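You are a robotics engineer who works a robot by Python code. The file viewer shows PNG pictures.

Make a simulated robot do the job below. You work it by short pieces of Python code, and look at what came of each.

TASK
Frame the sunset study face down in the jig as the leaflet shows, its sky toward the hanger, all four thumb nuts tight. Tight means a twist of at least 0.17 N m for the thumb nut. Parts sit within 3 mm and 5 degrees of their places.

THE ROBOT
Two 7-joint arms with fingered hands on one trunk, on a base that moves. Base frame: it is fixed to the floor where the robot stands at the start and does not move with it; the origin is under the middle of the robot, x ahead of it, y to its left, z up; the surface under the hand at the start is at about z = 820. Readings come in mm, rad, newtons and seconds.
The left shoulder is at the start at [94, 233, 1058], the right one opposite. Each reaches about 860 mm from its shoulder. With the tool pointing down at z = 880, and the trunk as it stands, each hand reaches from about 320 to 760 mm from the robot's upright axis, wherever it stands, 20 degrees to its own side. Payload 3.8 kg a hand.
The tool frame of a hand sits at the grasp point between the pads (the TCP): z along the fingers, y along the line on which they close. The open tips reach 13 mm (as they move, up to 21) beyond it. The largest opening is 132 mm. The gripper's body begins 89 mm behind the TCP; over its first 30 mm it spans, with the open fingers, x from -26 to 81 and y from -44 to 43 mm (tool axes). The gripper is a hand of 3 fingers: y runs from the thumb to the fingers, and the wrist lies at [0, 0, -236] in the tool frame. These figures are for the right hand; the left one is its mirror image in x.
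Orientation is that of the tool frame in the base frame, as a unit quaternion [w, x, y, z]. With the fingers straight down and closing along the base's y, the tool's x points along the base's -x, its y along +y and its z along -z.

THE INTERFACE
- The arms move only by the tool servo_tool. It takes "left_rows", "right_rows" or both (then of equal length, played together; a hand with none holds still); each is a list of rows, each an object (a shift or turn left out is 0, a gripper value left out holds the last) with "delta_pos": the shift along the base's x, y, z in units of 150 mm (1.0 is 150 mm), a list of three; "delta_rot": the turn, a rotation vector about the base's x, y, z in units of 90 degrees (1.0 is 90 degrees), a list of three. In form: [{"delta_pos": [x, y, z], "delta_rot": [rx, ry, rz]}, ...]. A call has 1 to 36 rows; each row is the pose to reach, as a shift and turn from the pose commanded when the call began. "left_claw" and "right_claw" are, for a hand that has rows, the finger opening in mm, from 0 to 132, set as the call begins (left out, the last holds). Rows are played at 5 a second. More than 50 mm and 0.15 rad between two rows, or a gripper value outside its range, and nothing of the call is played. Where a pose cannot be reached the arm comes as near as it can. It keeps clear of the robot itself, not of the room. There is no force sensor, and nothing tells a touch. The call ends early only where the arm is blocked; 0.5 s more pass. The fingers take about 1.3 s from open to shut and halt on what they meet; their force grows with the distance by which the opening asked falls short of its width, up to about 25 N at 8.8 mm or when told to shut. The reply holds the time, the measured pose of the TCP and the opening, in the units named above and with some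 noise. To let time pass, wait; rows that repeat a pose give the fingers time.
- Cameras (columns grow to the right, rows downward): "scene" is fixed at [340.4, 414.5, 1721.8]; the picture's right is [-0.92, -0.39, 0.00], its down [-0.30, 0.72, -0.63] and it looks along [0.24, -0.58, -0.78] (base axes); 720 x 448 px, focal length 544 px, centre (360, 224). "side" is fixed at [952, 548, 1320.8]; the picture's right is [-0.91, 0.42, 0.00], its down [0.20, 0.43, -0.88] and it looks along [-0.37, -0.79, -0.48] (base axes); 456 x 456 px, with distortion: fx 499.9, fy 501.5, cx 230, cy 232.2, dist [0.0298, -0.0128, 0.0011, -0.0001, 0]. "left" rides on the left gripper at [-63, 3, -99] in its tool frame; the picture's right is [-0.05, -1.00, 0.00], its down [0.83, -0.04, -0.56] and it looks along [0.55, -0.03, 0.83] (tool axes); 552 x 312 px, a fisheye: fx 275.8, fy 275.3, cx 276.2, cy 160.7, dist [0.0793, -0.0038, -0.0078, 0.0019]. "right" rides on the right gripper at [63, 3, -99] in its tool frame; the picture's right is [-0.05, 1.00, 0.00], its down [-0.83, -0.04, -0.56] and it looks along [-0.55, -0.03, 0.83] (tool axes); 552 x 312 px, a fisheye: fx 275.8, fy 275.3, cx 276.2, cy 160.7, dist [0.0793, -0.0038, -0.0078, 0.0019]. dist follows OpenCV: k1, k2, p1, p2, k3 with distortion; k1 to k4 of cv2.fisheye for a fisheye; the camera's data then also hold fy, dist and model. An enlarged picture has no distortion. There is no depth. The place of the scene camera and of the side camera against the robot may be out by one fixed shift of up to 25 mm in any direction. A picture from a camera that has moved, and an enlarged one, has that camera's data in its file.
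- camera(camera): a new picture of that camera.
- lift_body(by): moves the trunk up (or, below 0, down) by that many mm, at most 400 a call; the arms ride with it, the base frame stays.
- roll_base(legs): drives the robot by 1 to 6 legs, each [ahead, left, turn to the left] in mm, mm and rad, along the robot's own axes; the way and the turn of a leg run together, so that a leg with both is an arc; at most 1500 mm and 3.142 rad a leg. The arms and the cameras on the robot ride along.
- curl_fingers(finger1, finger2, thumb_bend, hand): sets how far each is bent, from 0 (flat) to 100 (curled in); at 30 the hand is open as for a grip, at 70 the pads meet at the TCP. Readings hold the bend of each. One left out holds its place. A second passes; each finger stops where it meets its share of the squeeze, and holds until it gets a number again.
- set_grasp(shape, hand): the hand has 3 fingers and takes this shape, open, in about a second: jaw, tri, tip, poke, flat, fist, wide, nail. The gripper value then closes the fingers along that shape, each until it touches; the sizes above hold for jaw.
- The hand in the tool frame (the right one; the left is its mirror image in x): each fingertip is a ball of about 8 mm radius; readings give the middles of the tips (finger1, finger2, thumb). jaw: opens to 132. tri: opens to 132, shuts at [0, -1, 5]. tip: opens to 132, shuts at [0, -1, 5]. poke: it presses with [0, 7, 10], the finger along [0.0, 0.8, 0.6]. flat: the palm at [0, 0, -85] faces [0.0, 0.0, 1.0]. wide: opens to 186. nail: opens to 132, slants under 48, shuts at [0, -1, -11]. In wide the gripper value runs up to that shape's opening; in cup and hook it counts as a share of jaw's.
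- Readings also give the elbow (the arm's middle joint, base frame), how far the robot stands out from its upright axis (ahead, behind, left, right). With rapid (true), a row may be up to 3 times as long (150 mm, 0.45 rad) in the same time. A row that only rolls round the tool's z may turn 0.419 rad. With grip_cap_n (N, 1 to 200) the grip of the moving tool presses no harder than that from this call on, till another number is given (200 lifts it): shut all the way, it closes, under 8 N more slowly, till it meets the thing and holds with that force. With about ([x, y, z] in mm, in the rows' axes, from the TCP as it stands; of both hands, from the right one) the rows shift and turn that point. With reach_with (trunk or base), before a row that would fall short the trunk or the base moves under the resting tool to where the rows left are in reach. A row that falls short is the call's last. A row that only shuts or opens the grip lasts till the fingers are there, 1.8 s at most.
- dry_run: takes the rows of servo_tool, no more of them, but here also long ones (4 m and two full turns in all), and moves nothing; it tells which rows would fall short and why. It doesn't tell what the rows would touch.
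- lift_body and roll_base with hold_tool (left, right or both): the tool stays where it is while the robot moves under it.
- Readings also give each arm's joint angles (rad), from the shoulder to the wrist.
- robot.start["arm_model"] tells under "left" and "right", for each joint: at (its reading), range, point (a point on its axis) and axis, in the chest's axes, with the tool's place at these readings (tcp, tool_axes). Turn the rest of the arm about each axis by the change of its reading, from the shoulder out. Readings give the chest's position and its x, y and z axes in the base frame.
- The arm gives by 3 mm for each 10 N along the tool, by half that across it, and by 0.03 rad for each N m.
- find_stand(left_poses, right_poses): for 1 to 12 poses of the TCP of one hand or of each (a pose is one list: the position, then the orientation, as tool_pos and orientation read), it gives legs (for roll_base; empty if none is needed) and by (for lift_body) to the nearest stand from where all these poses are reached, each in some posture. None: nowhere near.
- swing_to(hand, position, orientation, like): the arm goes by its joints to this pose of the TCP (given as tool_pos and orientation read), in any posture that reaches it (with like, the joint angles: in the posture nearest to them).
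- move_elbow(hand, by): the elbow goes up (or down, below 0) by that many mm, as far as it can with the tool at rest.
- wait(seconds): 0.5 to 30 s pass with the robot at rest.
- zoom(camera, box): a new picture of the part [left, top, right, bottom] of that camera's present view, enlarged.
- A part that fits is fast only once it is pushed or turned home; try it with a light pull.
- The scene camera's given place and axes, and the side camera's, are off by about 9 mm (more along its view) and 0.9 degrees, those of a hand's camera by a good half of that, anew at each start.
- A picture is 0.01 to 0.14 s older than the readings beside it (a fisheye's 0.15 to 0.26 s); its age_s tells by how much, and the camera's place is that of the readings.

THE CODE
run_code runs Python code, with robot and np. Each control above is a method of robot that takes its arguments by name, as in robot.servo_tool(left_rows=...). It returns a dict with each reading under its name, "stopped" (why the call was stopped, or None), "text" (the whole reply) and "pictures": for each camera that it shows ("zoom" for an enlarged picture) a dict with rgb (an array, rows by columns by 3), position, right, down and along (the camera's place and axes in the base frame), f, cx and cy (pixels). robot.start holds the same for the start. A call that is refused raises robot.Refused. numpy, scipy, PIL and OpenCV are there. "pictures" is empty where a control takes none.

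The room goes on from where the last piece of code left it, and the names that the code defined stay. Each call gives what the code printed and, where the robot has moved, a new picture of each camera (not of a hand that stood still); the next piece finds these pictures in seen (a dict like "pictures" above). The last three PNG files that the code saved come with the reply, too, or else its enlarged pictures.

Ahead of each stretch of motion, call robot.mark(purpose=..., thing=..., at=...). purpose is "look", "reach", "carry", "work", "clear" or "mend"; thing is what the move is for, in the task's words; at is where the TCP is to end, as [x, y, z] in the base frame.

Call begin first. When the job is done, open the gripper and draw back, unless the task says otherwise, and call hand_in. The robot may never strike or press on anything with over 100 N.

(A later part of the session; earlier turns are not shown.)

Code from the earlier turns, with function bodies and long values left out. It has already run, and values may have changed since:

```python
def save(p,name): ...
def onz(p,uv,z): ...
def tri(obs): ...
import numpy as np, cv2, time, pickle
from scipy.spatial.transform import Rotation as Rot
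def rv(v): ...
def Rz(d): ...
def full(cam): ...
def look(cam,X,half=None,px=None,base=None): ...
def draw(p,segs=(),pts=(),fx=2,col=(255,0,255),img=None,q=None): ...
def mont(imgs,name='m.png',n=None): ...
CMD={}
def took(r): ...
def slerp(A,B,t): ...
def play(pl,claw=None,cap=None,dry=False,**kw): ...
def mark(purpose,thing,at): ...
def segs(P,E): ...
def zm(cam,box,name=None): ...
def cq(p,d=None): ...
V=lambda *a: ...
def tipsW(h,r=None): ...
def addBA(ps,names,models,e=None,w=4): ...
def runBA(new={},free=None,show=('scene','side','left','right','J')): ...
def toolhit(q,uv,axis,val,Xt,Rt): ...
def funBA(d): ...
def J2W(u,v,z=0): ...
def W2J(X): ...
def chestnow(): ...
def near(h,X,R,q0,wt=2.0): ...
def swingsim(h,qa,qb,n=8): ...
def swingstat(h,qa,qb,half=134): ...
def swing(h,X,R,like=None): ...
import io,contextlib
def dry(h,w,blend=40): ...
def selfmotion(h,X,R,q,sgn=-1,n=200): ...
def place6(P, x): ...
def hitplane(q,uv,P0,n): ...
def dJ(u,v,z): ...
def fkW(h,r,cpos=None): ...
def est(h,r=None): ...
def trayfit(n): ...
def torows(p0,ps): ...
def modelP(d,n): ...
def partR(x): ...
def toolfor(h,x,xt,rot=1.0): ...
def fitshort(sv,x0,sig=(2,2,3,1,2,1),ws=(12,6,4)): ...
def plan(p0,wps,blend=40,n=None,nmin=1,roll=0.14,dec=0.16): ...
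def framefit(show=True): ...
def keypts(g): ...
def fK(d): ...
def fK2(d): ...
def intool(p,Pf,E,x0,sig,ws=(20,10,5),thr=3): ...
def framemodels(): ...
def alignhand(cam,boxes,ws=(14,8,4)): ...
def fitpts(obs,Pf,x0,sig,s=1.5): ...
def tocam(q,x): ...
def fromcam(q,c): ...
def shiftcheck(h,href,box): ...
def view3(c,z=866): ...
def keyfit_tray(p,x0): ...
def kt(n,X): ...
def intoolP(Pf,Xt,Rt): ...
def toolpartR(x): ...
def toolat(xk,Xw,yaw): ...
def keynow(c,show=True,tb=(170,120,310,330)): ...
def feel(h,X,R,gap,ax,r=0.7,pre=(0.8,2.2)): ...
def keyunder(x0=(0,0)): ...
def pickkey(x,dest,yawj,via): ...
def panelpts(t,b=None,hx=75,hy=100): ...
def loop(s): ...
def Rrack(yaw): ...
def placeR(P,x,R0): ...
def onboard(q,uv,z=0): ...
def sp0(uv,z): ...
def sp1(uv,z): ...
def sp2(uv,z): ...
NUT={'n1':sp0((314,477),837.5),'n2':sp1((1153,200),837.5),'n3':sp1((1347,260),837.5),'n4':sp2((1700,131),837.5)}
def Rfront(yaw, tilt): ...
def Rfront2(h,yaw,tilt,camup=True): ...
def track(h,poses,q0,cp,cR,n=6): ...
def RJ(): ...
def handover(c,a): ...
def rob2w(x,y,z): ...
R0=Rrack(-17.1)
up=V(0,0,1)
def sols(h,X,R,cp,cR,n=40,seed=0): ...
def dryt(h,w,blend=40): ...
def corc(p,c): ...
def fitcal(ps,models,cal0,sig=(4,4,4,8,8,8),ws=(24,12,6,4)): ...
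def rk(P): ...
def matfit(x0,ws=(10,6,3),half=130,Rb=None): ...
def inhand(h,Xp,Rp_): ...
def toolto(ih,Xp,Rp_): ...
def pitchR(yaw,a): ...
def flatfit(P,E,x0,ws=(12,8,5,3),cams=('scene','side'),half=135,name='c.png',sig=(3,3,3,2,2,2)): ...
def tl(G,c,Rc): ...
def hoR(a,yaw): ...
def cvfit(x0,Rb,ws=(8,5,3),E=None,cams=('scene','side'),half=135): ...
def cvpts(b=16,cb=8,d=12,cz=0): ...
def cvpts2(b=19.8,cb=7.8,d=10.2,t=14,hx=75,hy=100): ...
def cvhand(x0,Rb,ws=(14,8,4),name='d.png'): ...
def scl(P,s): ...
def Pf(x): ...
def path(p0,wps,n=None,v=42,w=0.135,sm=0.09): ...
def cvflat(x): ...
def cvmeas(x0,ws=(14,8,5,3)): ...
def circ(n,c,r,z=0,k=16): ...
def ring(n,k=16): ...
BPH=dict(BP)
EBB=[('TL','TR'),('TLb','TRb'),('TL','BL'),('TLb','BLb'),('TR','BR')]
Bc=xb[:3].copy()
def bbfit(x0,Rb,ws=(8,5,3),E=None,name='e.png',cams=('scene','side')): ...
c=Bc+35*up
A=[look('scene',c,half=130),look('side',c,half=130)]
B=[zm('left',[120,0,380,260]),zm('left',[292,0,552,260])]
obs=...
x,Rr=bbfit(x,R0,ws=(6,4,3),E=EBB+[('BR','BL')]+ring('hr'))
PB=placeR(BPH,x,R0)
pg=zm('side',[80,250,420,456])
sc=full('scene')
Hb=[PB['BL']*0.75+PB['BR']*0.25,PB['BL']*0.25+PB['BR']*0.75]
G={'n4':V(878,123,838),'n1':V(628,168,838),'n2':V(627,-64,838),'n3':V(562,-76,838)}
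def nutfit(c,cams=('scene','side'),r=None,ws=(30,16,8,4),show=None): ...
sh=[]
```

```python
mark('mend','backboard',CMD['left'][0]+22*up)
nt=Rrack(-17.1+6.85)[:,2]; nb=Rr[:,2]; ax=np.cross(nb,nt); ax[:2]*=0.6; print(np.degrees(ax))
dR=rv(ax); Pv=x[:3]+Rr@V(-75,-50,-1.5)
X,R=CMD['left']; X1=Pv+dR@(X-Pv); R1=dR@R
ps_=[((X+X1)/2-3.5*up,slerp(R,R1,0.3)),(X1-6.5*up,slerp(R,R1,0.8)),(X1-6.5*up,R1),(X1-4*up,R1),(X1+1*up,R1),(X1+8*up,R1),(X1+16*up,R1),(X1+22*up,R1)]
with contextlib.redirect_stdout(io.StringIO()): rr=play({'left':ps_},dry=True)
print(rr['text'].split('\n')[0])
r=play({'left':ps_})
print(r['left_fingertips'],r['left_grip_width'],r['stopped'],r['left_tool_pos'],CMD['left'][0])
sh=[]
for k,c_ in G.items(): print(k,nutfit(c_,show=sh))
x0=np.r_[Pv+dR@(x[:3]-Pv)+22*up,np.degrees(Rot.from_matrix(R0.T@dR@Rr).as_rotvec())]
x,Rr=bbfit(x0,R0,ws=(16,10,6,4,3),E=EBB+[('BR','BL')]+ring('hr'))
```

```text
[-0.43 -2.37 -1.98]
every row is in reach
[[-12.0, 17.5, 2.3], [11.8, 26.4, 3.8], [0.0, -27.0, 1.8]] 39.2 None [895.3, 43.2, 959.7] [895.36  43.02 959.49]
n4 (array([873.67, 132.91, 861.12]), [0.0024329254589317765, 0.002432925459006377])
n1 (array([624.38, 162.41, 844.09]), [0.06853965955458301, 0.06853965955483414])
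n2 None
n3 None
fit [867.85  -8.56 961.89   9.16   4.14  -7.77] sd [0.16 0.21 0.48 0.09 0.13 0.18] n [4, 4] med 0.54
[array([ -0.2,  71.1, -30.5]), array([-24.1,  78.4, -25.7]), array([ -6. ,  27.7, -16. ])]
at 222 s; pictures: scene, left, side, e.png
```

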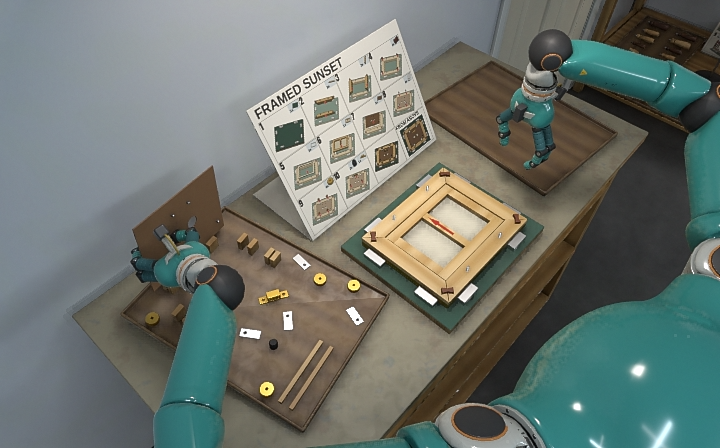

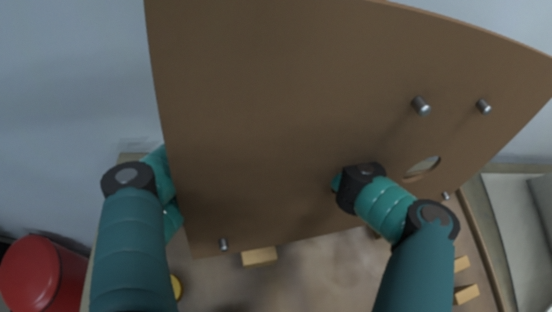

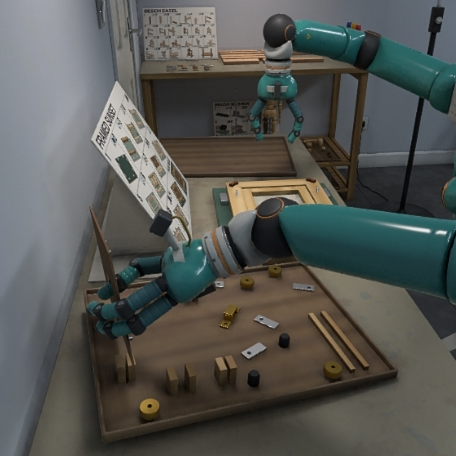

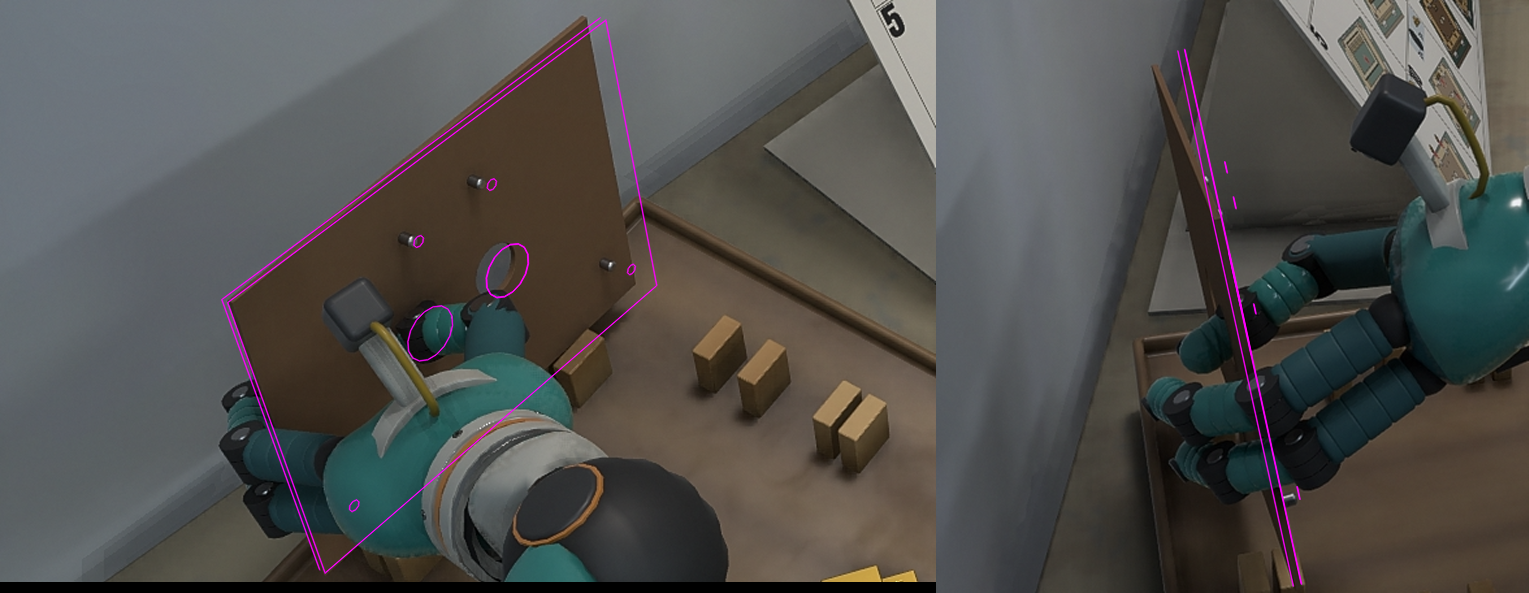

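```python
A=[look('scene',x[:3],half=125),look('side',x[:3],half=125)]
obs=[(cq(A[0]),1.3,(0,0),{'TL':(228,300),'TR':(587,19),'BR':(635,284),'BL':(325,568)}),(cq(A[1]),1.3,(-936,0),{'TR':(1160,66)})]
x=fitpts(obs,lambda x:placeR(BPH,x,R0),x,[20,20,20,10,10,10])
x,Rr=bbfit(x,R0,ws=(8,5,3),E=EBB+[('BR','BL')]+ring('hr'))
PB=placeR(BPH,x,R0); print({k:rk(PB[k]) for k in ('TL','TR','BL','BR')})
d=PB['BL']-PB['BR']; print('edge yaw',np.degrees(np.arctan2(d[1],d[0]))-72.9,'roll',np.degrees(np.arcsin(d[2]/200)),'lean',np.degrees(np.arcsin(Rr[2,2])))
G={'n4':V(874,133,861),'n1':V(624,162,844),'n2':V(634,-66,850),'n3':V(569,-82,846)}
N={}
for k,c_ in G.items(): N[k]=nutfit(c_); print(k,N[k])
Hr=x[:3]+Rr@V(-75,-50,-1.5); Hl_=x[:3]+Rr@V(-75,50,-1.5)
mont([look('scene',Hr,half=30)['rgb'],look('left',Hr,half=40)['rgb'],look('side',Hl_,half=35)['rgb'],look('side',Hr,half=35)['rgb']],'f.png',n=2)
```

```text
fit [873.08  -7.49 960.49  11.87   3.82  -8.81] sd [0.8  0.75 0.97 0.32 0.37 0.22] res [ 1.  0.  1. -1.  1. -0. -5.  5. -2. -0.]
fit [873.79  -9.41 958.26  12.75   3.92  -8.83] sd [0.13 0.18 0.22 0.07 0.09 0.11] n [6, 4] med 0.3
[array([  1.8,  70. , -28.8]), array([-22.2,  77.2, -24.4]), array([ -3.2,  27.5, -11.5])]
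{'TL': array([ 104.6,   97.4, 1048.2]), 'TR': array([ 147.5,  -95.3, 1016.2]), 'BL': array([ 91.9, 119.1, 900.3]), 'BR': array([134.8, -73.6, 868.4])}
edge yaw 12.539916736631099 roll 9.188471248314801 lean 2.8941491788553915
n4 (array([873.59, 133.39, 861.1 ]), [0.03907316198138069, 0.03907316198139012])
n1 (array([624.34, 162.46, 844.07]), [0.08142216732597533, 0.0814221673257645])
n2 None
n3 (array([571.46, -84.8 , 842.42]), [0.13286103465202853, 0.13286103465213775])
at 222 s; pictures: e.png, f.png
```

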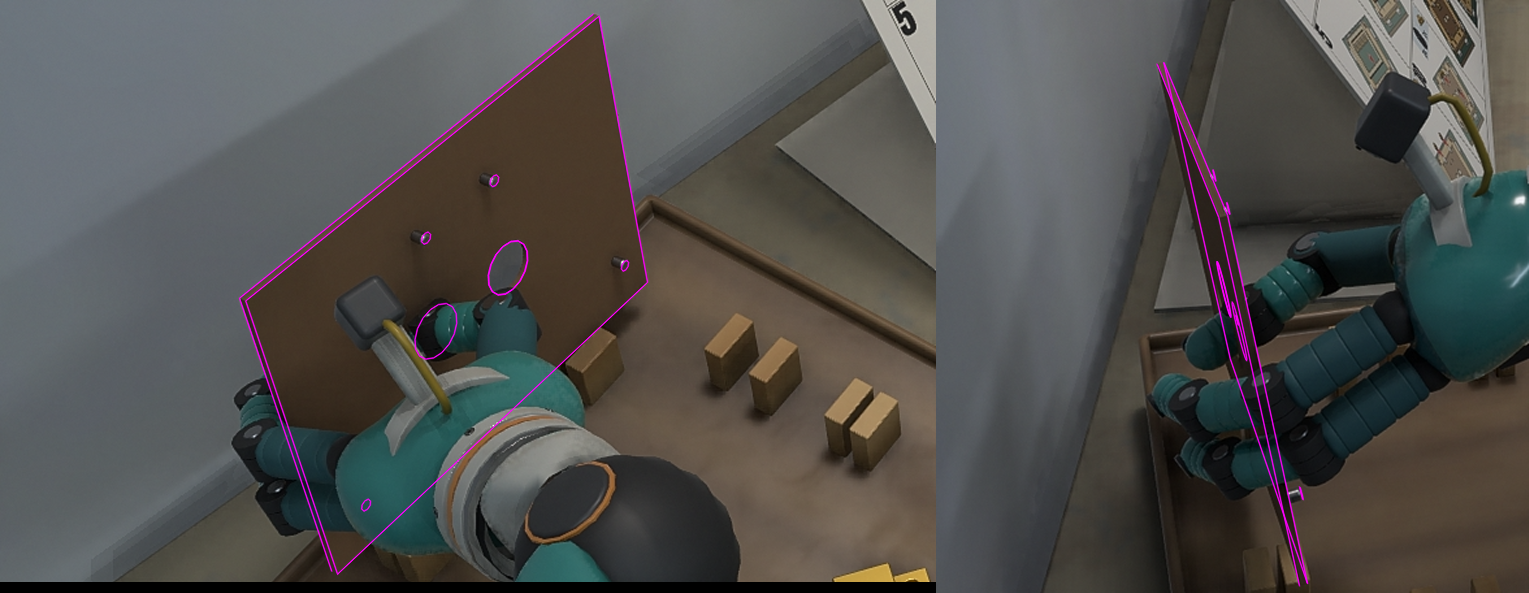

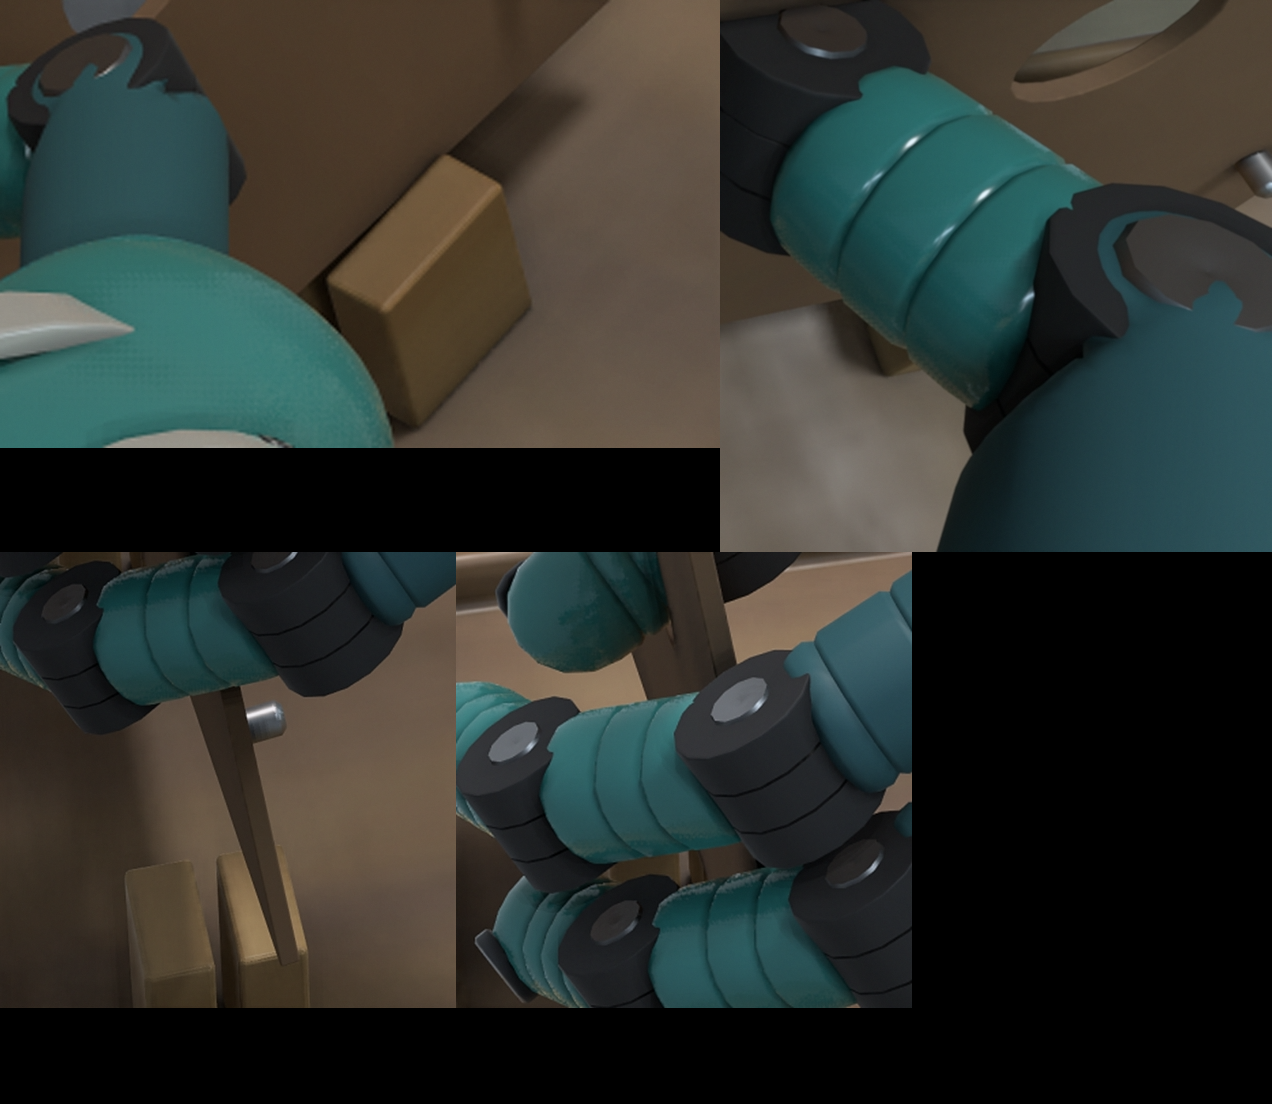

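```python
X,R=CMD['left']
mark('mend','backboard',X-25*up)
r=play({'left':[(X-d*up,R) for d in (4,11,18,23,25.5)]})
print(r['left_fingertips'],r['left_grip_width'],r['left_bend'],r['stopped'],r['left_tool_pos'],CMD['left'][0])
G={'n4':V(876,131,838),'n1':V(622,162,838),'n3':V(569,-84,838)}
for k,c_ in G.items(): N[k]=nutfit(c_); print(k,N[k])
x0=x.copy(); x0[2]-=25
x,Rr=bbfit(x0,R0,ws=(16,10,6,4,3),E=EBB+[('BR','BL')]+ring('hr'))
def bbinfo(x,Rr):
    PB=placeR(BPH,x,R0); print({k:rk(PB[k]) for k in ('TL','TR','BL','BR')})
    d=PB['BL']-PB['BR']; print('edge yaw',np.degrees(np.arctan2(d[1],d[0]))-72.9,'roll',np.degrees(np.arcsin(d[2]/200)),'lean',np.degrees(np.arcsin(Rr[2,2])))
    d=N['n4'][0]-N['n3'][0]; print('tray yaw',np.degrees(np.arctan2(d[1],d[0]))-26.04)
bbinfo(x,Rr)
```

```text
[[-12.4, 15.8, 3.0], [12.2, 25.3, 4.5], [0.4, -26.1, 2.4]] 37.6 [66.0, 60.0, 57.0] None [894.3, 44.1, 934.1] [895.36  43.02 933.99]
n4 (array([872.09, 134.45, 837.9 ]), [0.10114528125828959, 0.10114528125853071])
n1 (array([622.04, 159.48, 837.97]), [0.05815792614764646, 0.0581579261476005])
n3 None
fit [874.88  -7.99 932.66  14.73   2.51 -10.12] sd [0.11 0.3  0.2  0.06 0.09 0.14] n [4, 5] med 0.24
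[array([  0.3,  66.5, -29.5]), array([-24.6,  73.9, -24.8]), array([ -4.7,  27. , -11.1])]
{'TL': array([ 100.3,   96.1, 1024.4]), 'TR': array([150.1, -94.2, 988.5]), 'BL': array([ 90.5, 121.4, 876.8]), 'BR': array([140.3, -69. , 841. ])}
edge yaw 14.66433610691837 roll 10.326010221405486 lean 1.174716942201785
Traceback (most recent call last):
  File "code167", line 13, in <module>
    bbinfo(x,Rr)
    ~~~~~~^^^^^^
  File "code167", line 12, in bbinfo
    d=N['n4'][0]-N['n3'][0]; print('tray yaw',np.degrees(np.arctan2(d[1],d[0]))-26.04)
                 ~~~~~~~^^^
TypeError: 'NoneType' object is not subscriptable
at 224 s; pictures: scene, left, side, e.png
```

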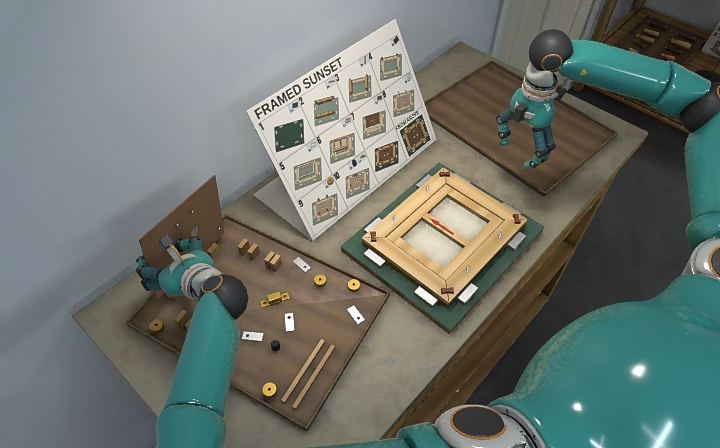

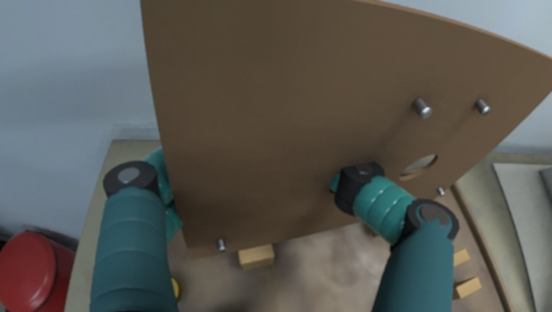

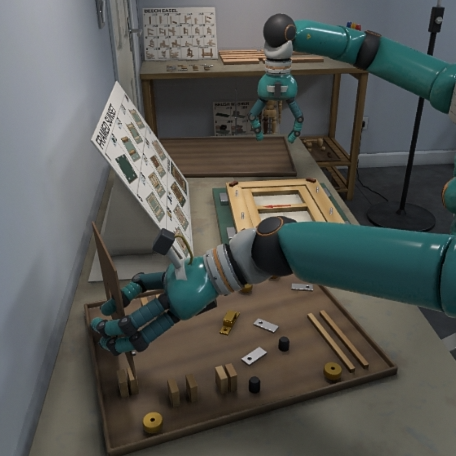

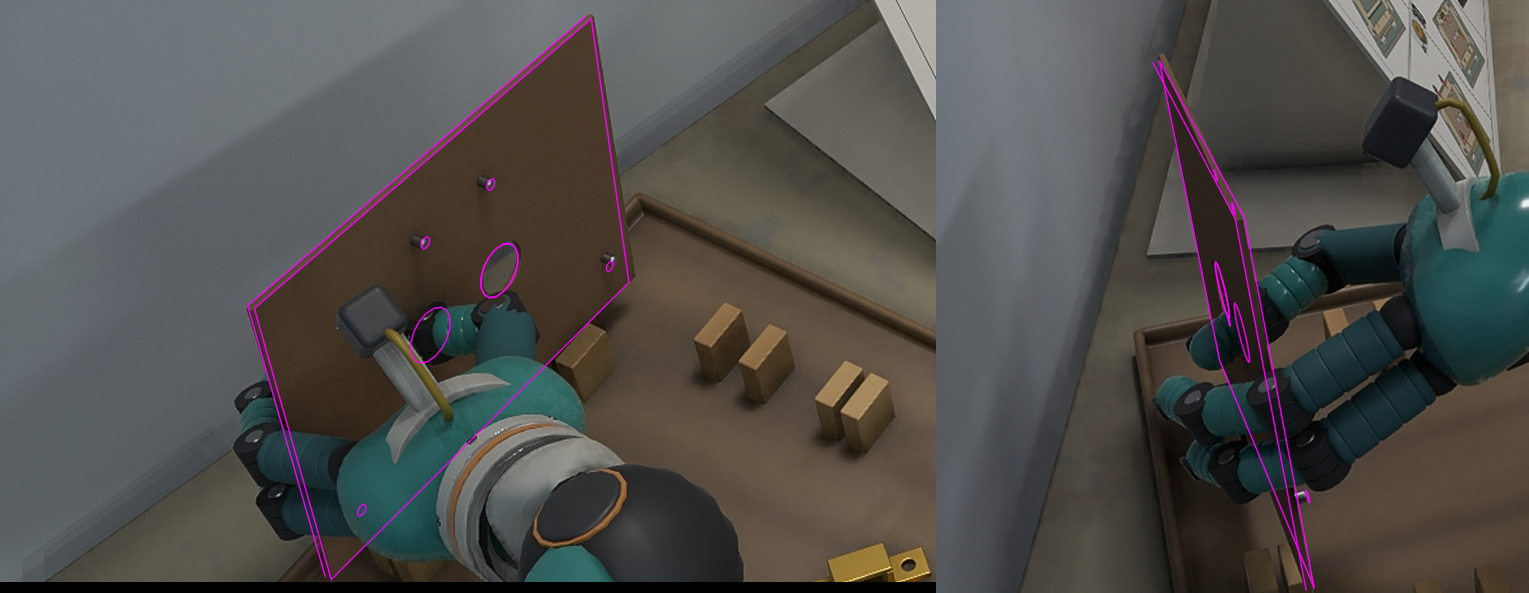

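```python
r=took(robot.curl_fingers(finger1=67,finger2=61,thumb_bend=58,hand='left'))
print(r['left_fingertips'],r['left_grip_width'],r['left_bend'],r['left_tool_pos'])
def bbinfo(x,Rr):
    PB=placeR(BPH,x,R0); print({k:rk(PB[k]) for k in ('TL','TR','BL','BR')})
    d=PB['BL']-PB['BR']; ey=np.degrees(np.arctan2(d[1],d[0]))-72.9; print('edge yaw',ey,'roll',np.degrees(np.arcsin(d[2]/200)),'lean',np.degrees(np.arcsin(Rr[2,2])))
    for k in ('n4','n1'): N[k]=nutfit(G[k]); print(k,N[k][0])
    d=N['n4'][0]-N['n1'][0]; ty=np.degrees(np.arctan2(d[1],d[0]))+16.23; print('tray yaw',ty); return ey,ty
EB2=EBB+[('BR','BL'),('TRb','BRb'),('BRb','BLb')]+ring('hr')
x0=x.copy(); x0[3]-=0.6; x0[5]+=0.8; x0[2]+=1
x,Rr=bbfit(x0,R0,ws=(12,8,5,3),E=EB2)
ey,ty=bbinfo(x,Rr)
```

```text
[[-11.7, 16.4, 6.3], [12.0, 24.4, 5.2], [-0.9, -29.5, 2.9]] 32.0 [65.0, 60.0, 56.0] [894.9, 41.6, 931.7]
fit [869.76 -11.62 935.62  13.4   -0.02 -11.18] sd [0.09 0.22 0.2  0.06 0.07 0.12] n [5, 6] med 0.23
[array([ -9.8,  67. , -36.4]), array([-32.5,  73.3, -27.8]), array([ -9.3,  24.3, -16.1])]
{'TL': array([  95.1,   89.6, 1028.4]), 'TR': array([ 141.2, -101.2,  990. ]), 'BL': array([ 91.8, 118.4, 881.2]), 'BR': array([137.8, -72.4, 842.8])}
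edge yaw 13.56791820922183 roll 11.076477452142118 lean -1.3155281572974138
n4 [872.18 131.86 837.91]
n1 [622.26 157.55 837.98]
tray yaw 10.361791216146528
at 225 s; pictures: scene, left, side, e.png
```

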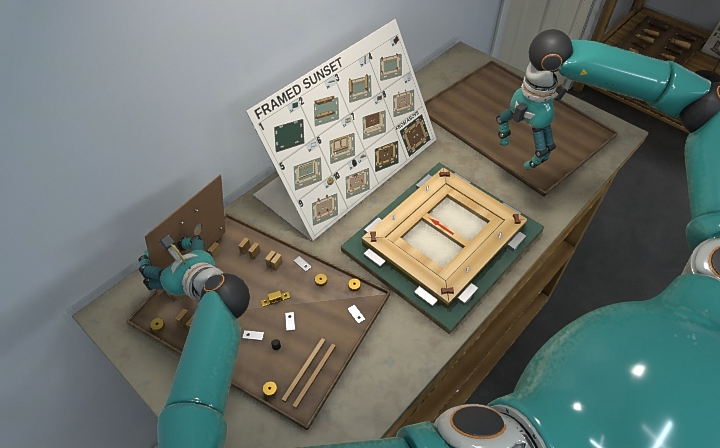

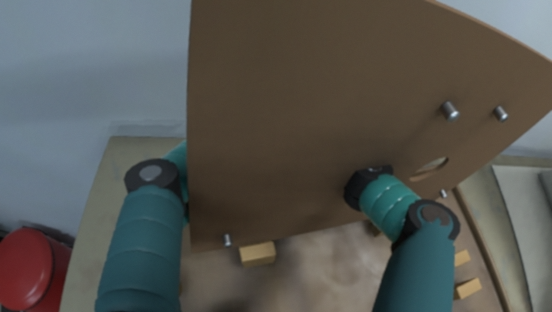

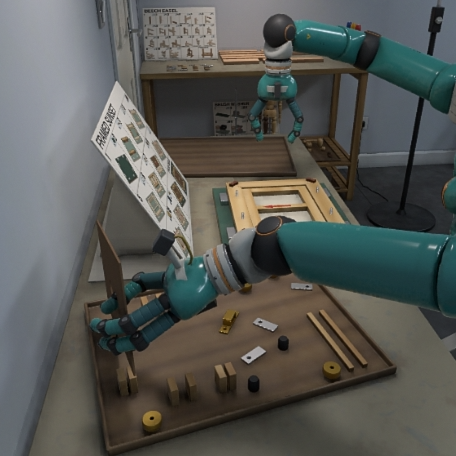

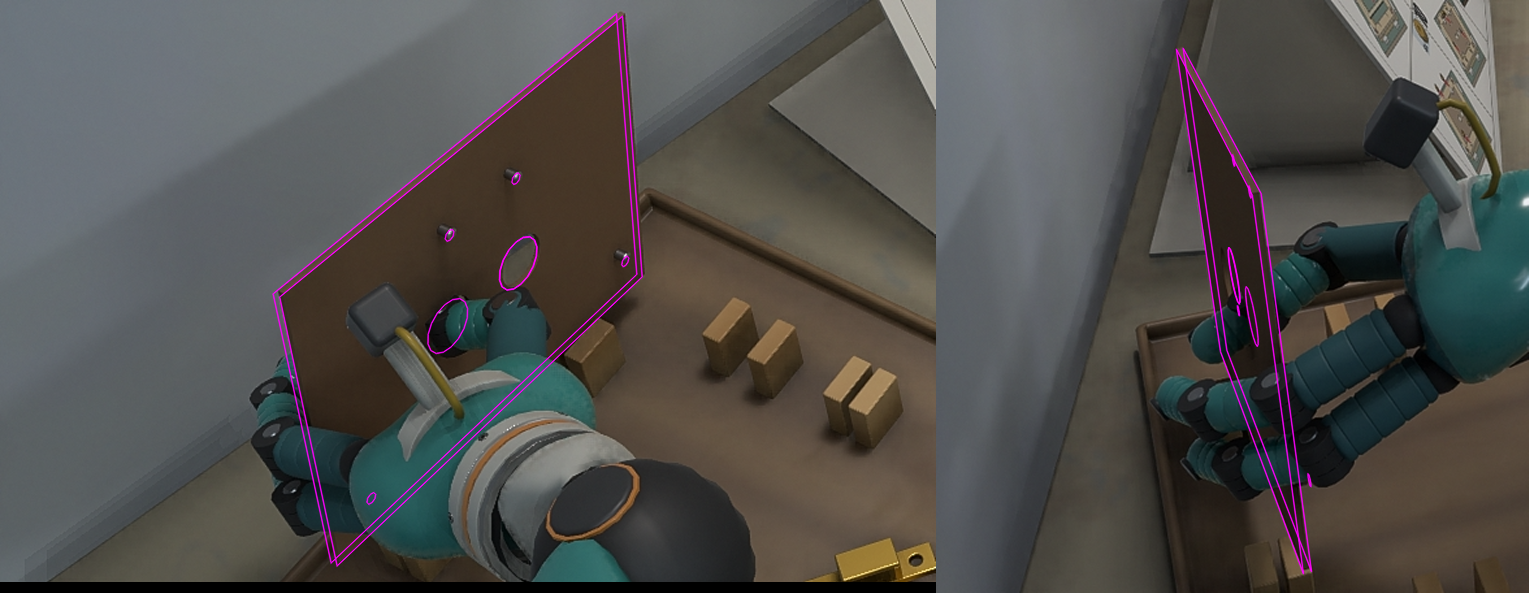

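```python
Pv=x[:3]+Rr@V(-75,-52,-1.5); dR=Rz(-(ey-ty)-0.3)
X,R=CMD['left']; X1=Pv+dR@(X-Pv); R1=dR@R
mark('mend','backboard',X1+8*up)
ps_=[((X+X1)/2,slerp(R,R1,0.5)),(X1,R1),(X1+1*up,R1),(X1+4*up,R1),(X1+8*up,R1)]
r=play({'left':ps_})
print(r['left_fingertips'],r['left_grip_width'],r['left_bend'],r['stopped'],r['left_tool_pos'],CMD['left'][0],r['left_joint angles'])
x0=np.r_[Pv+dR@(x[:3]-Pv)+8*up,np.degrees(Rot.from_matrix(R0.T@dR@Rr).as_rotvec())]
x,Rr=bbfit(x0,R0,ws=(16,10,6,4,3),E=EB2)
ey,ty=bbinfo(x,Rr)
```

```text
[[-12.2, 13.1, 4.6], [12.3, 24.1, 9.2], [0.3, -32.9, 5.1]] 32.0 [68.0, 58.0, 57.0] None [900.4, 43.6, 940.6] [900.9   41.34 941.99] [1.482, 1.738, -1.115, 1.838, -2.613, 0.682, -0.175]
fit [877.61 -12.44 939.    12.85   4.77 -14.17] sd [0.11 0.22 0.37 0.07 0.09 0.18] n [4, 5] med 0.3
[array([ -4.5,  67.5, -31.5]), array([-31.1,  73.5, -31.3]), array([ -6.7,  24.1, -11.9])]
{'TL': array([ 111.4,   87.1, 1036.7]), 'TR': array([ 153.4, -101.8,  986.3]), 'BL': array([ 95.1, 122.1, 891.7]), 'BR': array([137. , -66.9, 841.4])}
edge yaw 12.517751981544478 roll 14.582816113734932 lean 3.103836315519938
n4 [870.91 136.39 837.9 ]
n1 [620.54 159.11 837.98]
tray yaw 11.044976722802328
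at 227 s; pictures: scene, left, side, e.png
```

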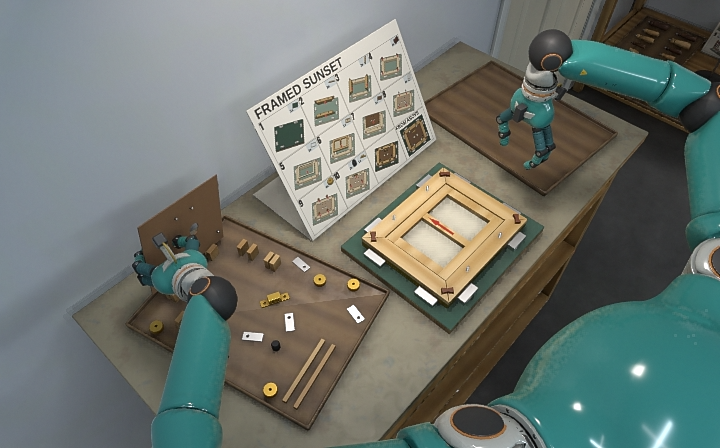

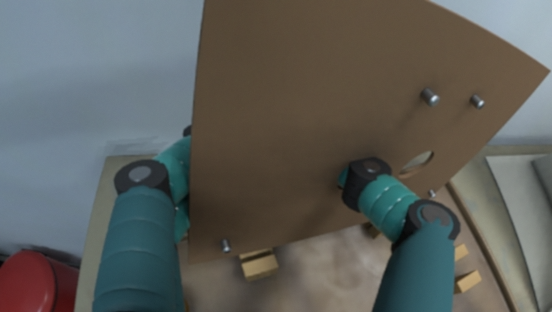

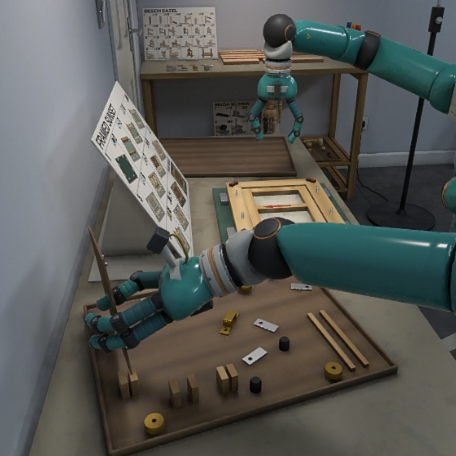

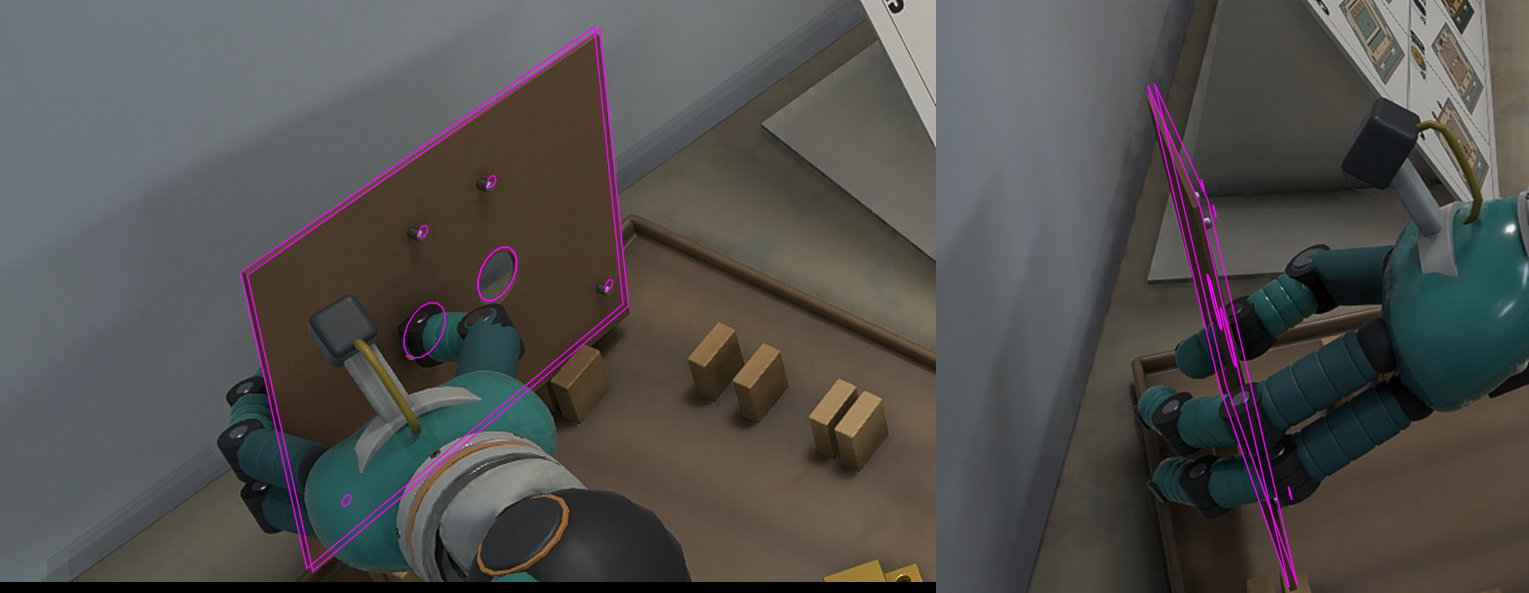

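```python
n=Rr[:,2]; print('normal yaw',np.degrees(np.arctan2(-n[1],-n[0]))+17.1)
Pv=x[:3]+Rr@V(-75,-68,-1.5)
X,R=CMD['left']; ps_=[]
for k in range(1,8):
    dR=Rz(-5.0*k/7); ps_.append((Pv+dR@(X-Pv)+(1.3*k)*up,dR@R))
mark('mend','backboard',ps_[-1][0])
r=play({'left':ps_})
print(r['left_fingertips'],r['left_grip_width'],r['left_bend'],r['stopped'],r['left_tool_pos'],CMD['left'][0],r['left_joint angles'])
x0=np.r_[Pv+dR@(x[:3]-Pv)+9*up,np.degrees(Rot.from_matrix(R0.T@dR@Rr).as_rotvec())]
A=[look('scene',x0[:3],half=125),look('side',x0[:3],half=125)]
mont([draw(p,segs(placeR(BPH,x0,R0),loop('')),fx=1.3) for p in A],'f.png')
for k in ('n4','n1'): print(k,nutfit(G[k]))
```

```text
normal yaw 13.326064450758858
[[-11.7, 12.3, 4.5], [12.4, 23.6, 10.0], [0.5, -30.7, 3.6]] 29.8 [67.0, 59.0, 58.0] None [910.6, 38.9, 951.7] [909.54  38.37 951.09] [1.506, 1.749, -1.127, 1.768, -2.499, 0.548, -0.33]
n4 None
n1 (array([620.43, 162.39, 837.98]), [0.05965812391486761, 0.05965812391510321])
at 229 s; pictures: scene, left, side, f.png
```

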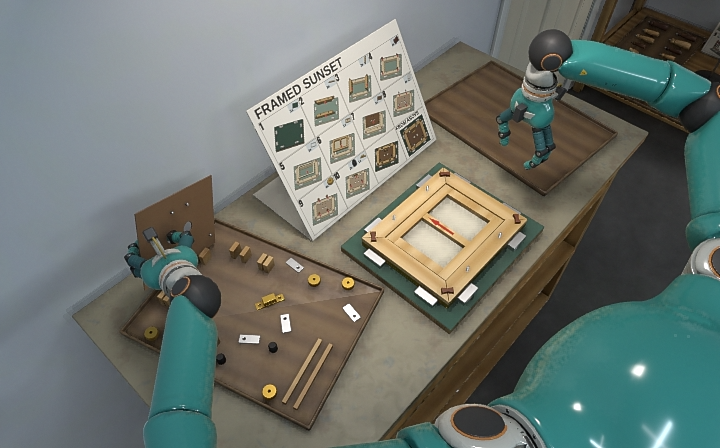

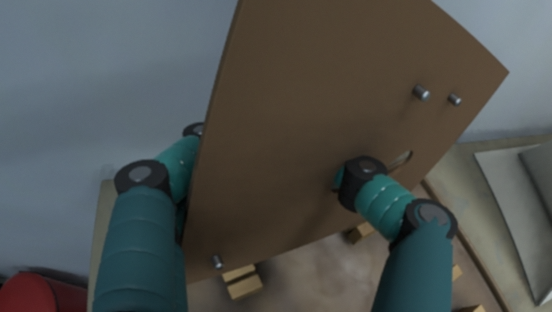

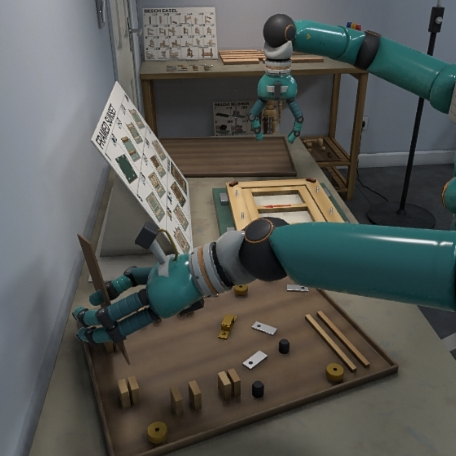

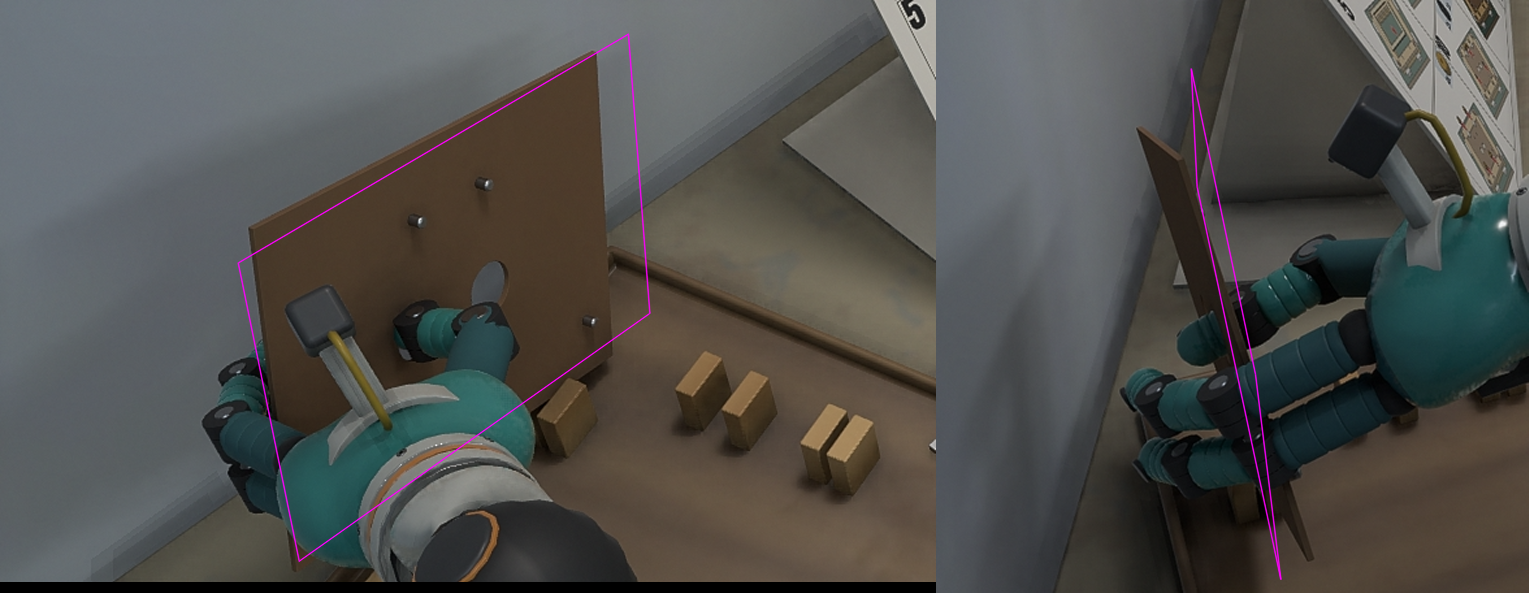

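```python
obs=[(cq(A[0]),1.3,(0,0),{'TL':(254,230),'TR':(596,54),'BR':(612,355),'BL':(297,572)}),(cq(A[1]),1.3,(-936,0),{'TR':(1142,128),'TL':(1181,160),'BL':(1313,559)})]
x=fitpts(obs,lambda x:placeR(BPH,x,R0),x0,[20,20,20,15,15,15])
x,Rr=bbfit(x,R0,ws=(8,5,3),E=EBB+[('BR','BL')]+ring('hr'))
G={'n4':V(869,150,838),'n1':V(620,162,838)}
ey,ty=bbinfo(x,Rr)
PB=placeR(BPH,x,R0)
c=PB['BR']*0.85+PB['BL']*0.15
mont([look('scene',c,half=45)['rgb'],look('left',c,half=60)['rgb'],look('side',c,half=45)['rgb'],look('left',tipsW('left')[2],half=30)['rgb'],look('side',tipsW('left')[:2].mean(0),half=45)['rgb'],look('scene',tipsW('left')[:2].mean(0),half=45)['rgb']],'f.png',n=3)
```

```text
fit [888.97 -10.92 941.14  15.54   9.43 -22.92] sd [0.31 0.4  0.44 0.16 0.21 0.15] res [-0. -1.  1. -1.  0.  1. -0.  0. -1. -0.  1. -0.  0.  2.]
fit [889.47 -10.43 941.91  16.51   9.18 -22.91] sd [0.13 0.26 0.24 0.07 0.13 0.14] n [4, 5] med 0.7
[array([ -2.2,  59.4, -33.7]), array([-29.1,  61. , -37.5]), array([-0.8, 22.5, -8.5])]
{'TL': array([ 126.3,   76.7, 1050.6]), 'TR': array([175.1, -99.6, 969.6]), 'BL': array([ 94.8, 130.6, 914.2]), 'BR': array([143.7, -45.6, 833.2])}
edge yaw 15.484832229962393 roll 23.880875257485226 lean 5.55531596631285
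Traceback (most recent call last):
  File "code171", line 5, in <module>
    ey,ty=bbinfo(x,Rr)
          ~~~~~~^^^^^^
  File "code168", line 6, in bbinfo
    for k in ('n4','n1'): N[k]=nutfit(G[k]); print(k,N[k][0])
                                                     ~~~~^^^
TypeError: 'NoneType' object is not subscriptable
at 229 s; pictures: e.png
```

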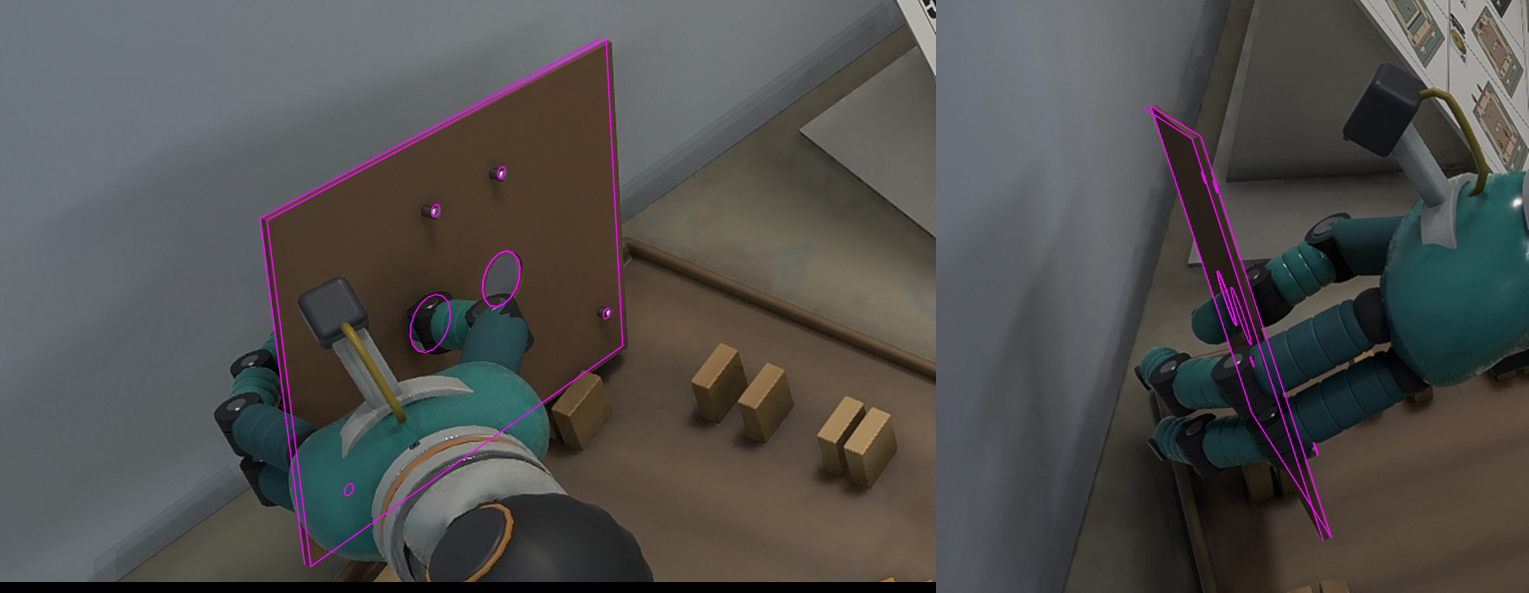

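```python
PB=placeR(BPH,x,R0)
c=PB['BR']*0.8+PB['BL']*0.2
T=tipsW('left')
P6=[look('scene',c,half=40),look('left',c,half=50),look('side',c,half=45),look('left',T[2],half=30),look('side',T[:2].mean(0),half=50),look('scene',T[:2].mean(0),half=45)]
mont([p['rgb'] for p in P6[:3]],'f.png',n=3); mont([p['rgb'] for p in P6[3:]],'g.png',n=3)
save(draw(zm('scene',[110,170,400,440]),fx=1.6),'e.png')
```

```text
at 229 s; pictures: f.png, g.png, e.png
```

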